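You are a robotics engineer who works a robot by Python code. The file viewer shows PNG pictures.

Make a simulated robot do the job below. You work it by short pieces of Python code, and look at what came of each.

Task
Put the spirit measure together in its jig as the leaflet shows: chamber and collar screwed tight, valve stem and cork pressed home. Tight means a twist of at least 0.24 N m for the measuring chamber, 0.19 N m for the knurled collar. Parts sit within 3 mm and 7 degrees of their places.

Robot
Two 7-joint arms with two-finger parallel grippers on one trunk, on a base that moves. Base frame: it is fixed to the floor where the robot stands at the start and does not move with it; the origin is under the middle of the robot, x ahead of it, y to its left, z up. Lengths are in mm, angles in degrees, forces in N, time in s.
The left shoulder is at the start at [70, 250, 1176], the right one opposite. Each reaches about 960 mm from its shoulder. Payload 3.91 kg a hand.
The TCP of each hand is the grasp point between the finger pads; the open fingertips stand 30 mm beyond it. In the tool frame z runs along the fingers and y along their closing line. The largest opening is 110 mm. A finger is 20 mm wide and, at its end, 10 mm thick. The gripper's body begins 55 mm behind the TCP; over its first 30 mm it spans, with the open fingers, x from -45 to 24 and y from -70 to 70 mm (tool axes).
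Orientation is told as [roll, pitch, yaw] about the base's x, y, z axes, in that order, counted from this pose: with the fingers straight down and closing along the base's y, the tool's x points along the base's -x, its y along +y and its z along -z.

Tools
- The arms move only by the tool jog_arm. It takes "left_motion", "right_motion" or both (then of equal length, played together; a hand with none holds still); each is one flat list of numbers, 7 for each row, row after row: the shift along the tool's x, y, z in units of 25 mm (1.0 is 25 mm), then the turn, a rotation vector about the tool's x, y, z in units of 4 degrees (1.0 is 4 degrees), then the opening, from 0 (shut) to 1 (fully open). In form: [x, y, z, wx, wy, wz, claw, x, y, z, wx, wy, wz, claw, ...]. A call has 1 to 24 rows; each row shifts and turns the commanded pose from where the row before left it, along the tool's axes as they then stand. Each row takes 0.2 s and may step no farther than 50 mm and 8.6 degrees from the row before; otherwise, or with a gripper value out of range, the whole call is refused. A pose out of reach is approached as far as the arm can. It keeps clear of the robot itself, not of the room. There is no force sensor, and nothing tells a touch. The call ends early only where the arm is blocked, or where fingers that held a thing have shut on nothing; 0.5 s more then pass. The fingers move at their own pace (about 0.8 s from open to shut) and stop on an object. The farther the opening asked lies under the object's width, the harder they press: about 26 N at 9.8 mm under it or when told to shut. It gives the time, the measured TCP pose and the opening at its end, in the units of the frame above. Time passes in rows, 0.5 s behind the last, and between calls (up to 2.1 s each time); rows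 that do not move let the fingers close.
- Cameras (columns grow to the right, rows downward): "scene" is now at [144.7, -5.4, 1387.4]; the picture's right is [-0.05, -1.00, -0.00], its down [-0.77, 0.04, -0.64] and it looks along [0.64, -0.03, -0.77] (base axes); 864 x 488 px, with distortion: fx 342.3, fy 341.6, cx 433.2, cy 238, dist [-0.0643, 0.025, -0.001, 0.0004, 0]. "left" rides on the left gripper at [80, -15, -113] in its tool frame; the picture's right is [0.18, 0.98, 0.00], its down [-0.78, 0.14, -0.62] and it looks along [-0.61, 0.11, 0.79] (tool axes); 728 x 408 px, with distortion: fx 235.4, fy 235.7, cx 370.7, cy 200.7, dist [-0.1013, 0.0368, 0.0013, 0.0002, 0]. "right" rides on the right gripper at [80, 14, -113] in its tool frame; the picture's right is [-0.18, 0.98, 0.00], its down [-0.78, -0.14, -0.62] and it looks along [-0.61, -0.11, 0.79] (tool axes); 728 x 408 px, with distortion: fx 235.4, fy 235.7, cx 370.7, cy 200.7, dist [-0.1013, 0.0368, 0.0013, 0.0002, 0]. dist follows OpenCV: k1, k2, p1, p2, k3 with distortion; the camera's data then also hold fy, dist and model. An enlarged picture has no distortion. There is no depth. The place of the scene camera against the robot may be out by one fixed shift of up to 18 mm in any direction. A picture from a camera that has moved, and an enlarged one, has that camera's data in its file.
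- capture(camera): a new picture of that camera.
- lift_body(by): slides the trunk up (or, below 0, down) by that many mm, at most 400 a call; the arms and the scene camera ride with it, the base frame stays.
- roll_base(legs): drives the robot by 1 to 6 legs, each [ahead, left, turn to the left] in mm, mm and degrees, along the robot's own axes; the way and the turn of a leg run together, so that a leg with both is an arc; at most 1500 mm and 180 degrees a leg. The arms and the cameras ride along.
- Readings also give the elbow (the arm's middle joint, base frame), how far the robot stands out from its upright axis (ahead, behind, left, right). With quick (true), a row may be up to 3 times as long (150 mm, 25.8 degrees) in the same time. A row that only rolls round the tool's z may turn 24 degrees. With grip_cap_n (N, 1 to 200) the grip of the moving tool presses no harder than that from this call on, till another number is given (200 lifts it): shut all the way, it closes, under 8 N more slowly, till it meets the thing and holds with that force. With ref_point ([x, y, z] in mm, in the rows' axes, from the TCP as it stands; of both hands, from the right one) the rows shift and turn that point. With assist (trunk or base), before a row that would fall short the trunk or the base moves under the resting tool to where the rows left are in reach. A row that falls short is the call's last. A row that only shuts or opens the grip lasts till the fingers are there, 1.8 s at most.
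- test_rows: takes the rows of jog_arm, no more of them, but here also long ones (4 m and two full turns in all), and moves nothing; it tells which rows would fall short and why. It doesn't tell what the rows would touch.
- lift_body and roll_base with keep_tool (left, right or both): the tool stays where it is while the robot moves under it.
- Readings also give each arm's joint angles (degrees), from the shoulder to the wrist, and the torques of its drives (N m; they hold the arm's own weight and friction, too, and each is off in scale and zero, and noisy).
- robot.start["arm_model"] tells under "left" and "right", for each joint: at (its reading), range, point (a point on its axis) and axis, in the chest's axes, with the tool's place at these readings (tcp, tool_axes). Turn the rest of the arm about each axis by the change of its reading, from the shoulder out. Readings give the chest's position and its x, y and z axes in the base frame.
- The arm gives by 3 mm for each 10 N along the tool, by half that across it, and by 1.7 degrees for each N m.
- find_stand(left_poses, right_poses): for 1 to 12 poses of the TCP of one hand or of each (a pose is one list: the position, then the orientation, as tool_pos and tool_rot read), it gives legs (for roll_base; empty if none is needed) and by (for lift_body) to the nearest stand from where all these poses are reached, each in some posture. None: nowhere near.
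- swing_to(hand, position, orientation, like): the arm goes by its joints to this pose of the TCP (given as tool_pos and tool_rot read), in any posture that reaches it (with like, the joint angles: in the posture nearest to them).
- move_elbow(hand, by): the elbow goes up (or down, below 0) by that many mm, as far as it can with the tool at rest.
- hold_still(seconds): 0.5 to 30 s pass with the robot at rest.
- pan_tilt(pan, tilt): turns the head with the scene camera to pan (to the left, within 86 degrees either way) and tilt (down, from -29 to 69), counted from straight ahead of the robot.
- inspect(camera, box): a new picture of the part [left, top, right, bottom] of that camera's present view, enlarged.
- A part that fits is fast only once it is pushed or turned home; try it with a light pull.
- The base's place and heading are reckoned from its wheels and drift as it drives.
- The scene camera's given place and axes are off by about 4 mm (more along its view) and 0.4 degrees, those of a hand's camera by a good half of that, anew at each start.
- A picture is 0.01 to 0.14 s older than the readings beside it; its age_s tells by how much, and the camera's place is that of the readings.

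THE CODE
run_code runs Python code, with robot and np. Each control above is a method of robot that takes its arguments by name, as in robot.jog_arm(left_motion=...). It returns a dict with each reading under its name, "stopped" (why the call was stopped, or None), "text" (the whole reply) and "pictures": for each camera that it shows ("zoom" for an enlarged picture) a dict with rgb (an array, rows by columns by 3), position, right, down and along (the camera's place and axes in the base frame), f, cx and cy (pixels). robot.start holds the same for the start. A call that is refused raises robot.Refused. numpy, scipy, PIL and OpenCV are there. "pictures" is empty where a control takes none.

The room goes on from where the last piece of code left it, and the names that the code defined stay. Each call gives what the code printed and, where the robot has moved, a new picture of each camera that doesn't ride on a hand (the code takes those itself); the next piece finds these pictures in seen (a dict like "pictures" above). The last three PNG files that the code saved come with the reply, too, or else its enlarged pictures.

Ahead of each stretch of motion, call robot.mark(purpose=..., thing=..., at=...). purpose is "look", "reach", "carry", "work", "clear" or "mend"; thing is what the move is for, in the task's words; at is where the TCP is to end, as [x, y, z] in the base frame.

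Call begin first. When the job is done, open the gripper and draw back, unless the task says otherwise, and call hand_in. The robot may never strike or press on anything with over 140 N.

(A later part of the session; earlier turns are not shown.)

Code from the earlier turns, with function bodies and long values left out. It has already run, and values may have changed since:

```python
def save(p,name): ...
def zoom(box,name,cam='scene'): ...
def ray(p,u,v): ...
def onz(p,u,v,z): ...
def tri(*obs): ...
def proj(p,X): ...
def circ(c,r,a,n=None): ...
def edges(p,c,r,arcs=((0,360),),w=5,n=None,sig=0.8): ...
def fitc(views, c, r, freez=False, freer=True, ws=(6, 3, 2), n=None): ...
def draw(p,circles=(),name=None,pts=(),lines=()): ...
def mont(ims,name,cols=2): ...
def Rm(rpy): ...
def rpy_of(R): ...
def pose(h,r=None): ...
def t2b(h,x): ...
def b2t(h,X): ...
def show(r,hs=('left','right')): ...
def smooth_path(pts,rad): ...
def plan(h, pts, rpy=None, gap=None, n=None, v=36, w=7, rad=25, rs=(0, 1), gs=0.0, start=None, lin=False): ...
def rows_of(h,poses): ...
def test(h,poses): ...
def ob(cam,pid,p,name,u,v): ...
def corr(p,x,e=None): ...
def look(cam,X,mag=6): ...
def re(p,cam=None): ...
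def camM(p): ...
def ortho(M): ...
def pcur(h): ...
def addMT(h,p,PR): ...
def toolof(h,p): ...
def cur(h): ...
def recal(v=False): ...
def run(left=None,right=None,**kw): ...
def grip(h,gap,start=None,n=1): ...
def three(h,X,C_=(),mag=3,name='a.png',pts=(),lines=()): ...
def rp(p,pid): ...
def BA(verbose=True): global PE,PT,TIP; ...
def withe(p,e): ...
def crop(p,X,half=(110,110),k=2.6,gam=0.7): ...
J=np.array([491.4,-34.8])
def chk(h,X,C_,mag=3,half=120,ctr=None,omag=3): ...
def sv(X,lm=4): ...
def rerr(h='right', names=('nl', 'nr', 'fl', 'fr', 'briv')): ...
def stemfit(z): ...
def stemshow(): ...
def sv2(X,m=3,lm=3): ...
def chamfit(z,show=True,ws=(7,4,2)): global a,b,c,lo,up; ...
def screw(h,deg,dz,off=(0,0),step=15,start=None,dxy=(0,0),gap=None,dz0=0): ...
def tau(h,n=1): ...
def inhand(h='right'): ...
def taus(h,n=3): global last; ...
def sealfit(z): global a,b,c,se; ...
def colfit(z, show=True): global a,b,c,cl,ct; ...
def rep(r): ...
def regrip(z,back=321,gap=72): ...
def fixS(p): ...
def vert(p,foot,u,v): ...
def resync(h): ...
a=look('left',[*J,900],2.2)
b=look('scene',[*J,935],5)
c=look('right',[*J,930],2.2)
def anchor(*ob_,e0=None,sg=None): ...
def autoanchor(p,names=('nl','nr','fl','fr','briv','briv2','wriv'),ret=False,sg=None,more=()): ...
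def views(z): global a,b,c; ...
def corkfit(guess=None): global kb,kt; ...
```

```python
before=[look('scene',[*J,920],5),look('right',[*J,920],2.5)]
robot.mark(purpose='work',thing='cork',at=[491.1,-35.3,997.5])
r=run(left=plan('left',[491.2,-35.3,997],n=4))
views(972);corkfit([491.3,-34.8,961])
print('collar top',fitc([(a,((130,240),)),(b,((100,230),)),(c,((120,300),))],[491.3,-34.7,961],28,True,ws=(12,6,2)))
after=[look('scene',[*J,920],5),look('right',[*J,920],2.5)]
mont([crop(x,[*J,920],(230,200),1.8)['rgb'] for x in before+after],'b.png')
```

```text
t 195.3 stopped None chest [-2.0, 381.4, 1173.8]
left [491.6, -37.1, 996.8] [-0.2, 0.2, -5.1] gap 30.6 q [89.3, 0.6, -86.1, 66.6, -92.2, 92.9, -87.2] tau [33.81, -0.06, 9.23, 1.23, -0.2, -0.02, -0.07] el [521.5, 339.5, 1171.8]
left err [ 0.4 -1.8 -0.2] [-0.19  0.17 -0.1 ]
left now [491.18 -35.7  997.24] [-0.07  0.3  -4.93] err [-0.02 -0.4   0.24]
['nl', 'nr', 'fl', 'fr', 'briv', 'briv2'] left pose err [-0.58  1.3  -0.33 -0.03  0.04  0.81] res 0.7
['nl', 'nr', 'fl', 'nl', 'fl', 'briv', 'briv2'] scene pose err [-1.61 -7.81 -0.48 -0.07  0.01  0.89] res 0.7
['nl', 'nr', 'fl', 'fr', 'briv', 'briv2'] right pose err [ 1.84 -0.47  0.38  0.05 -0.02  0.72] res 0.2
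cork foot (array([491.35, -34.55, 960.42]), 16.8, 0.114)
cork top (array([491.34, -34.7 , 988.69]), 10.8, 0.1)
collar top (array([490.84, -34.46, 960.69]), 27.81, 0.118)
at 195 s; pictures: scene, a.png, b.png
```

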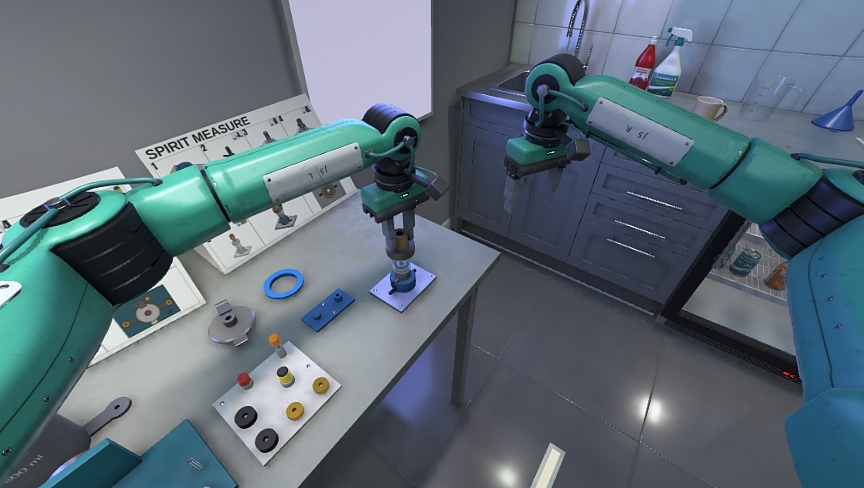

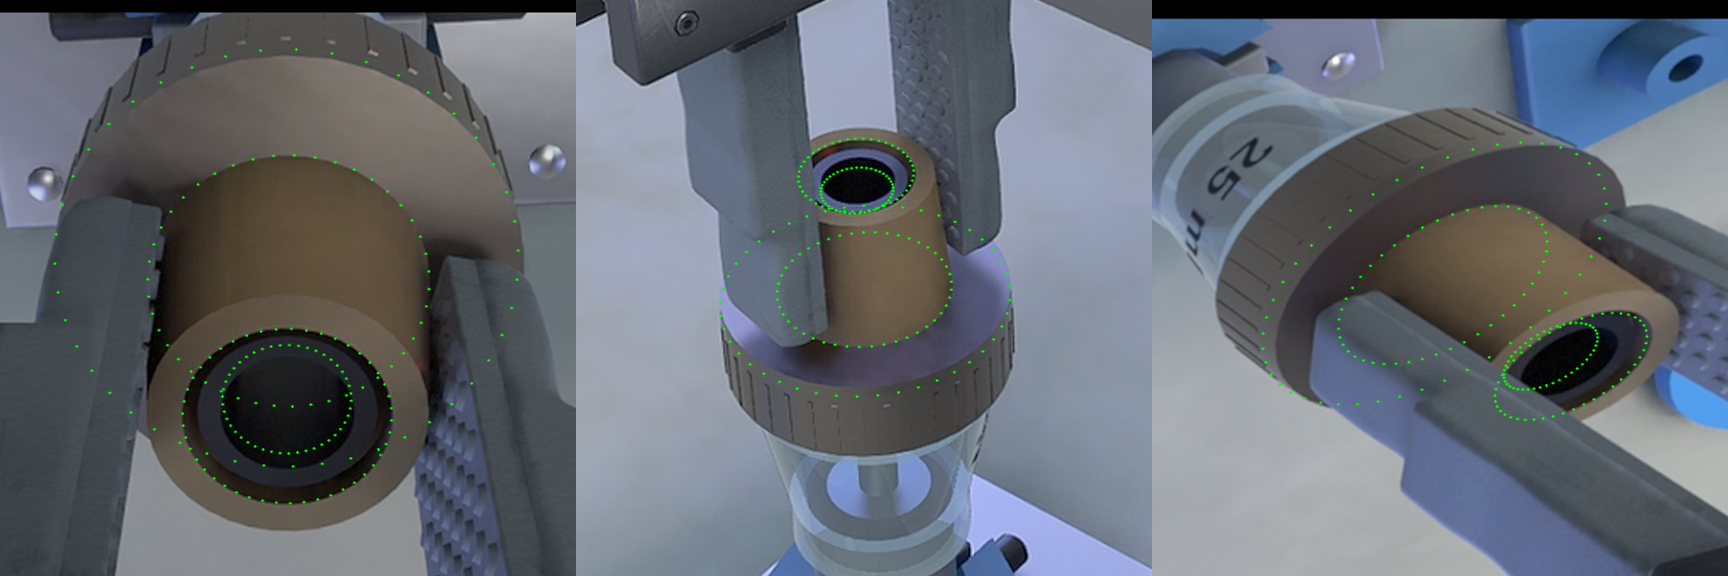

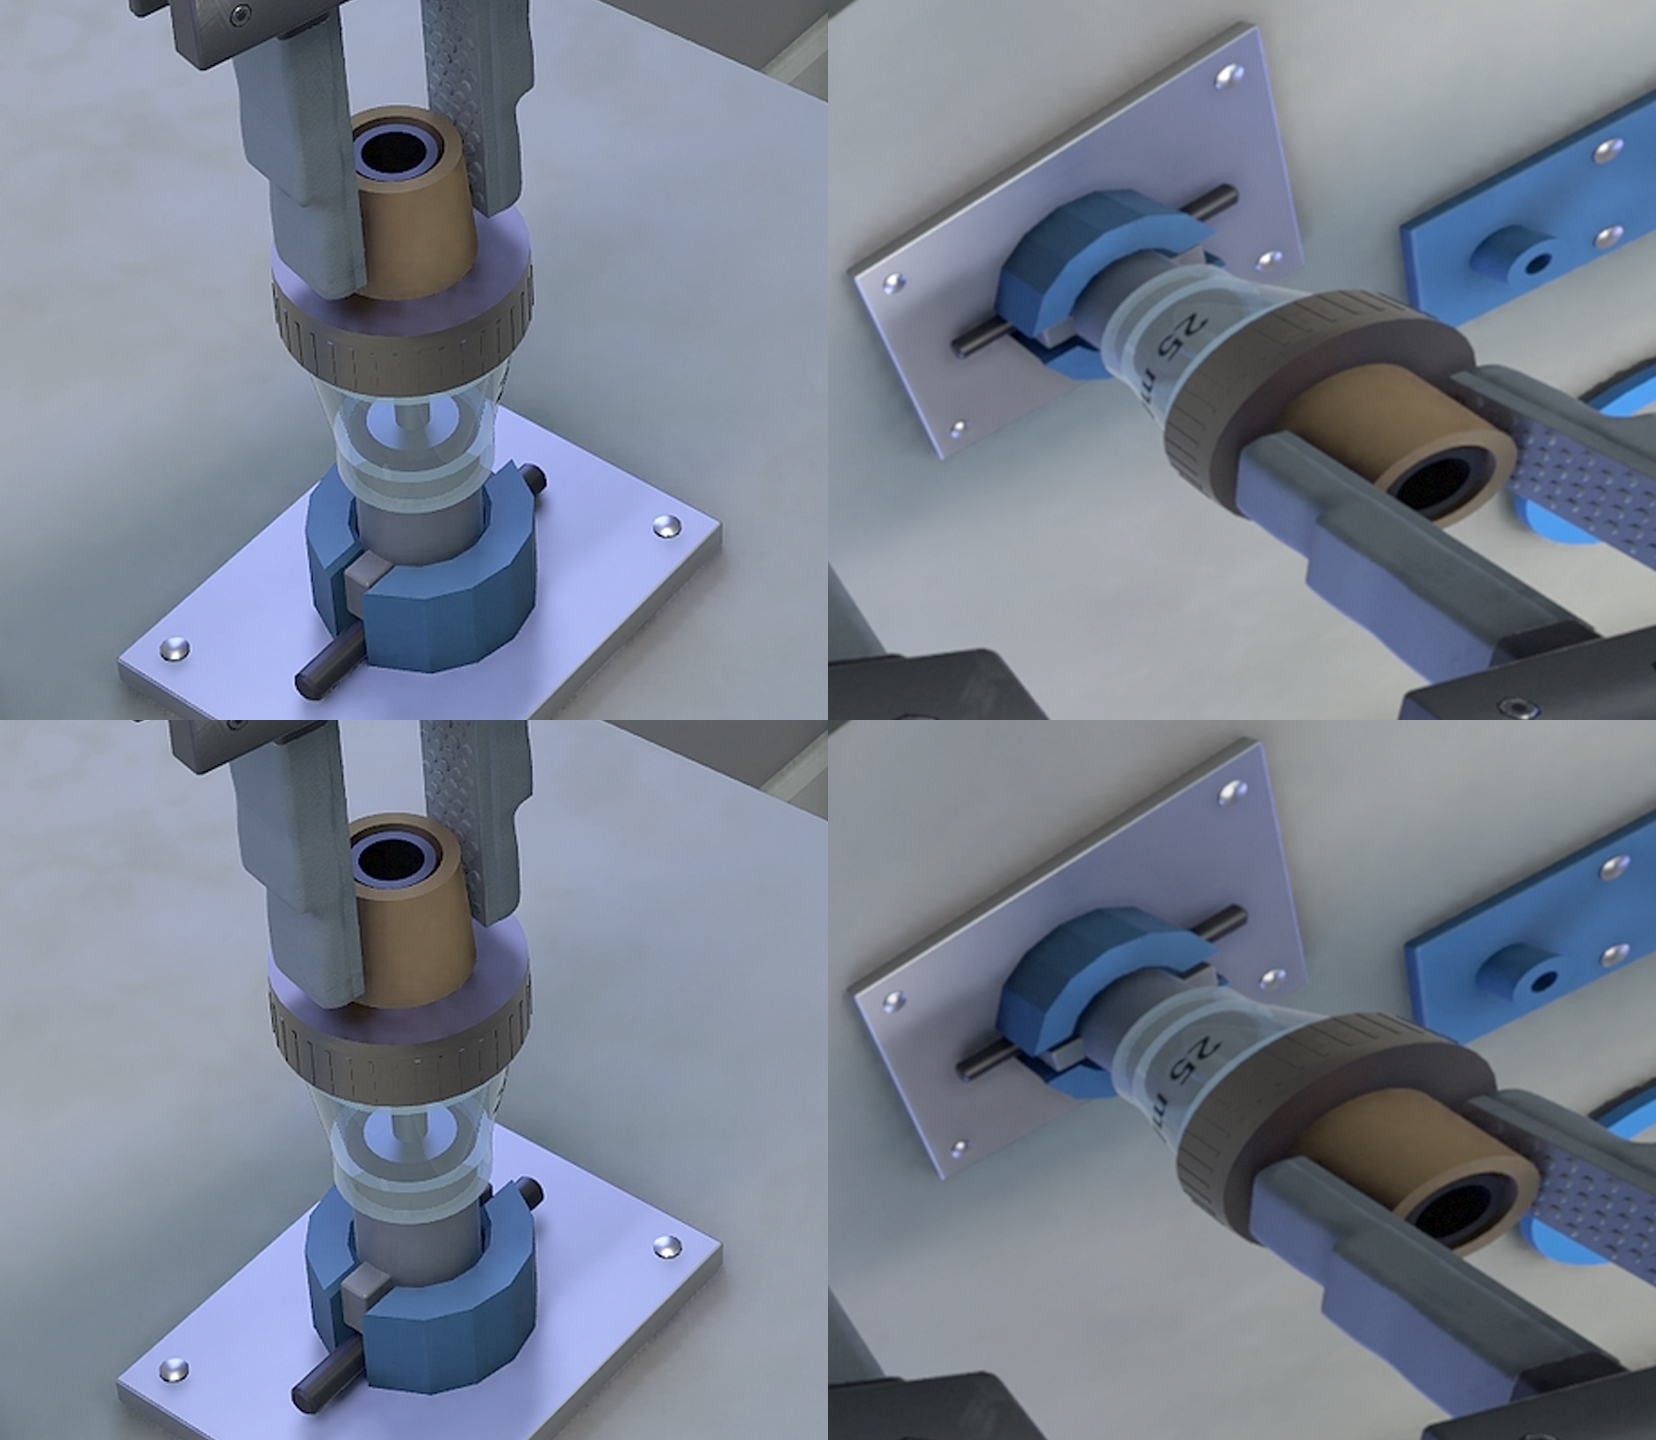

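```python
robot.mark(purpose='work',thing='cork',at=[491.2,-35.3,993.5])
r=run(left=plan('left',[491.2,-35.3,992.3],n=3),quiet=True)
robot.mark(purpose='clear',thing='cork',at=[560,130,1090])
p0=grip('left',75)
p1=plan('left',[[491.2,-35.3,1065],[560,130,1090]],gap=110,gs=0.25,v=36,rad=25,start=p0[-1])
r=run(left=p0+p1)
eS=autoanchor(look('scene',[*J,850]),ret=True,more=[look('scene',PT['briv'])]);eR=rerr('right',('nl','nr','fl','fr','briv','briv2'))
b=withe(look('scene',[*J,925],5.5),eS);c=withe(look('right',[*J,930],2.5),eR)
v=[(b,None),(c,None)]
f_kt=fitc(v,[491.3,-34.7,985.8],10.8,True,ws=(5,3,2));f_tt=fitc(v,f_kt[0]-[0,0,1],6.8,True,ws=(3,2));f_cd=fitc([(b,((20,250),)),(c,((100,330),))],[491.3,-34.7,957.7],28,True,ws=(5,3,2))
f_lo=fitc([(b,((60,200),)),(c,((140,290),))],[491.3,-34.7,894],18.1,True,False,ws=(5,3,2))
print('cork top',f_kt,'\ntube top',f_tt,'\ncollar top',f_cd,'\nchamber foot',f_lo)
mont([b['rgb'],c['rgb']],'a.png')
```

```text
t 199.4 stopped None chest [-1.7, 383.1, 1173.6]
left [559.9, 129.1, 1090.8] [-0.2, 0.3, -5.2] gap 109.4 q [94.8, 25.1, -80.5, 89.5, -85.6, 101.3, -88.1] tau [30.29, 0.86, 9.3, 0.15, -0.2, 0.05, -0.12] el [581.6, 495.8, 1207.5]
left err [-0.1 -0.9  0.8] [-0.18  0.27 -0.2 ]
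left now [ 559.24  129.64 1089.97] [-0.02  0.34 -5.05] err [-0.76 -0.36 -0.03]
['nl', 'nr', 'fl', 'nl', 'fl', 'briv', 'briv2'] scene pose err [-1.6  -7.75 -0.47 -0.07  0.01  0.89] res 0.5
['nl', 'nr', 'fl', 'fr', 'briv', 'briv2'] right pose err [ 1.87 -0.51  0.43  0.04 -0.03  0.76] res 0.3
cork top (array([491.24, -34.08, 985.91]), 10.75, 0.111) 
tube top (array([491.22, -34.12, 984.88]), 6.79, 0.097) 
collar top (array([491.22, -34.16, 957.79]), 27.95, 0.09) 
chamber foot (array([491.21, -34.47, 893.17]), 18.1, 0.125)
at 199 s; pictures: scene, a.png
```

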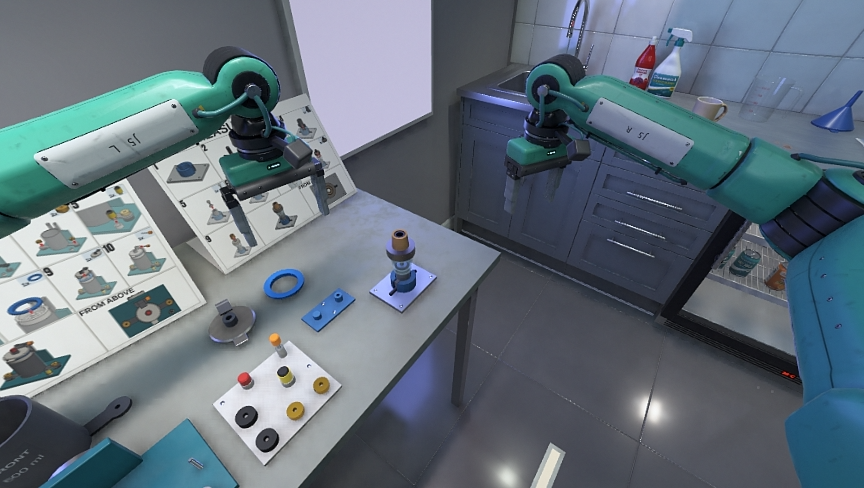

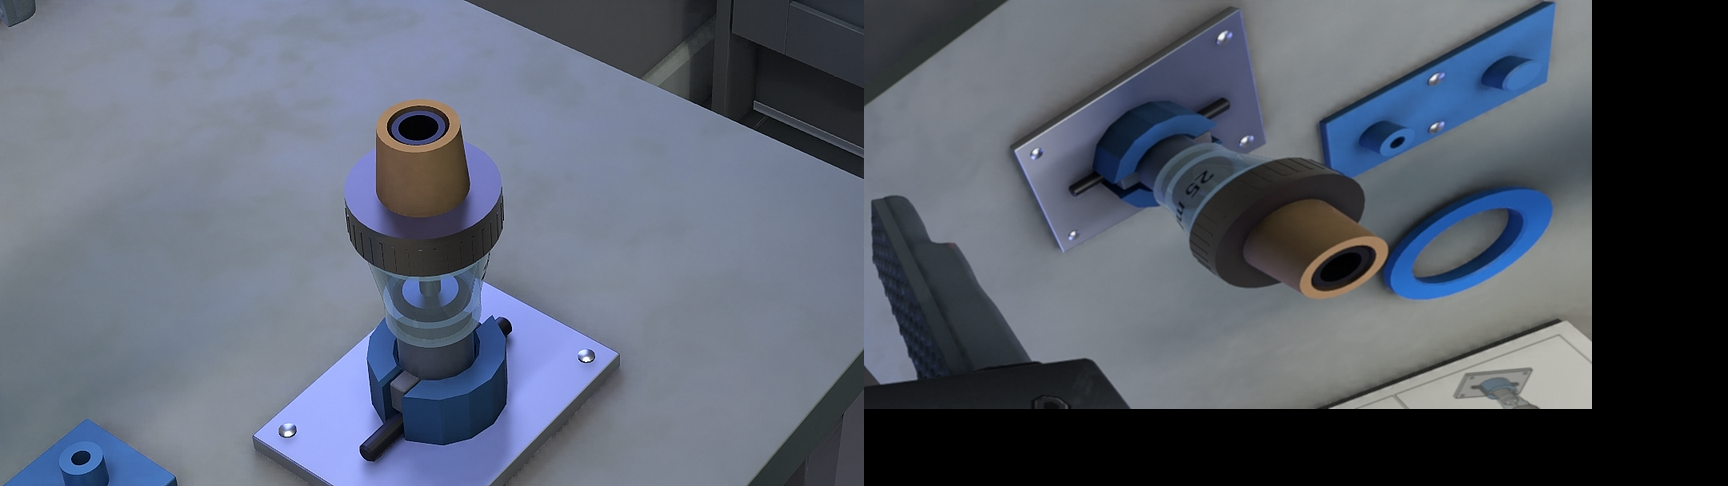

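Request:
hand_in()

```text
Handed in.
```

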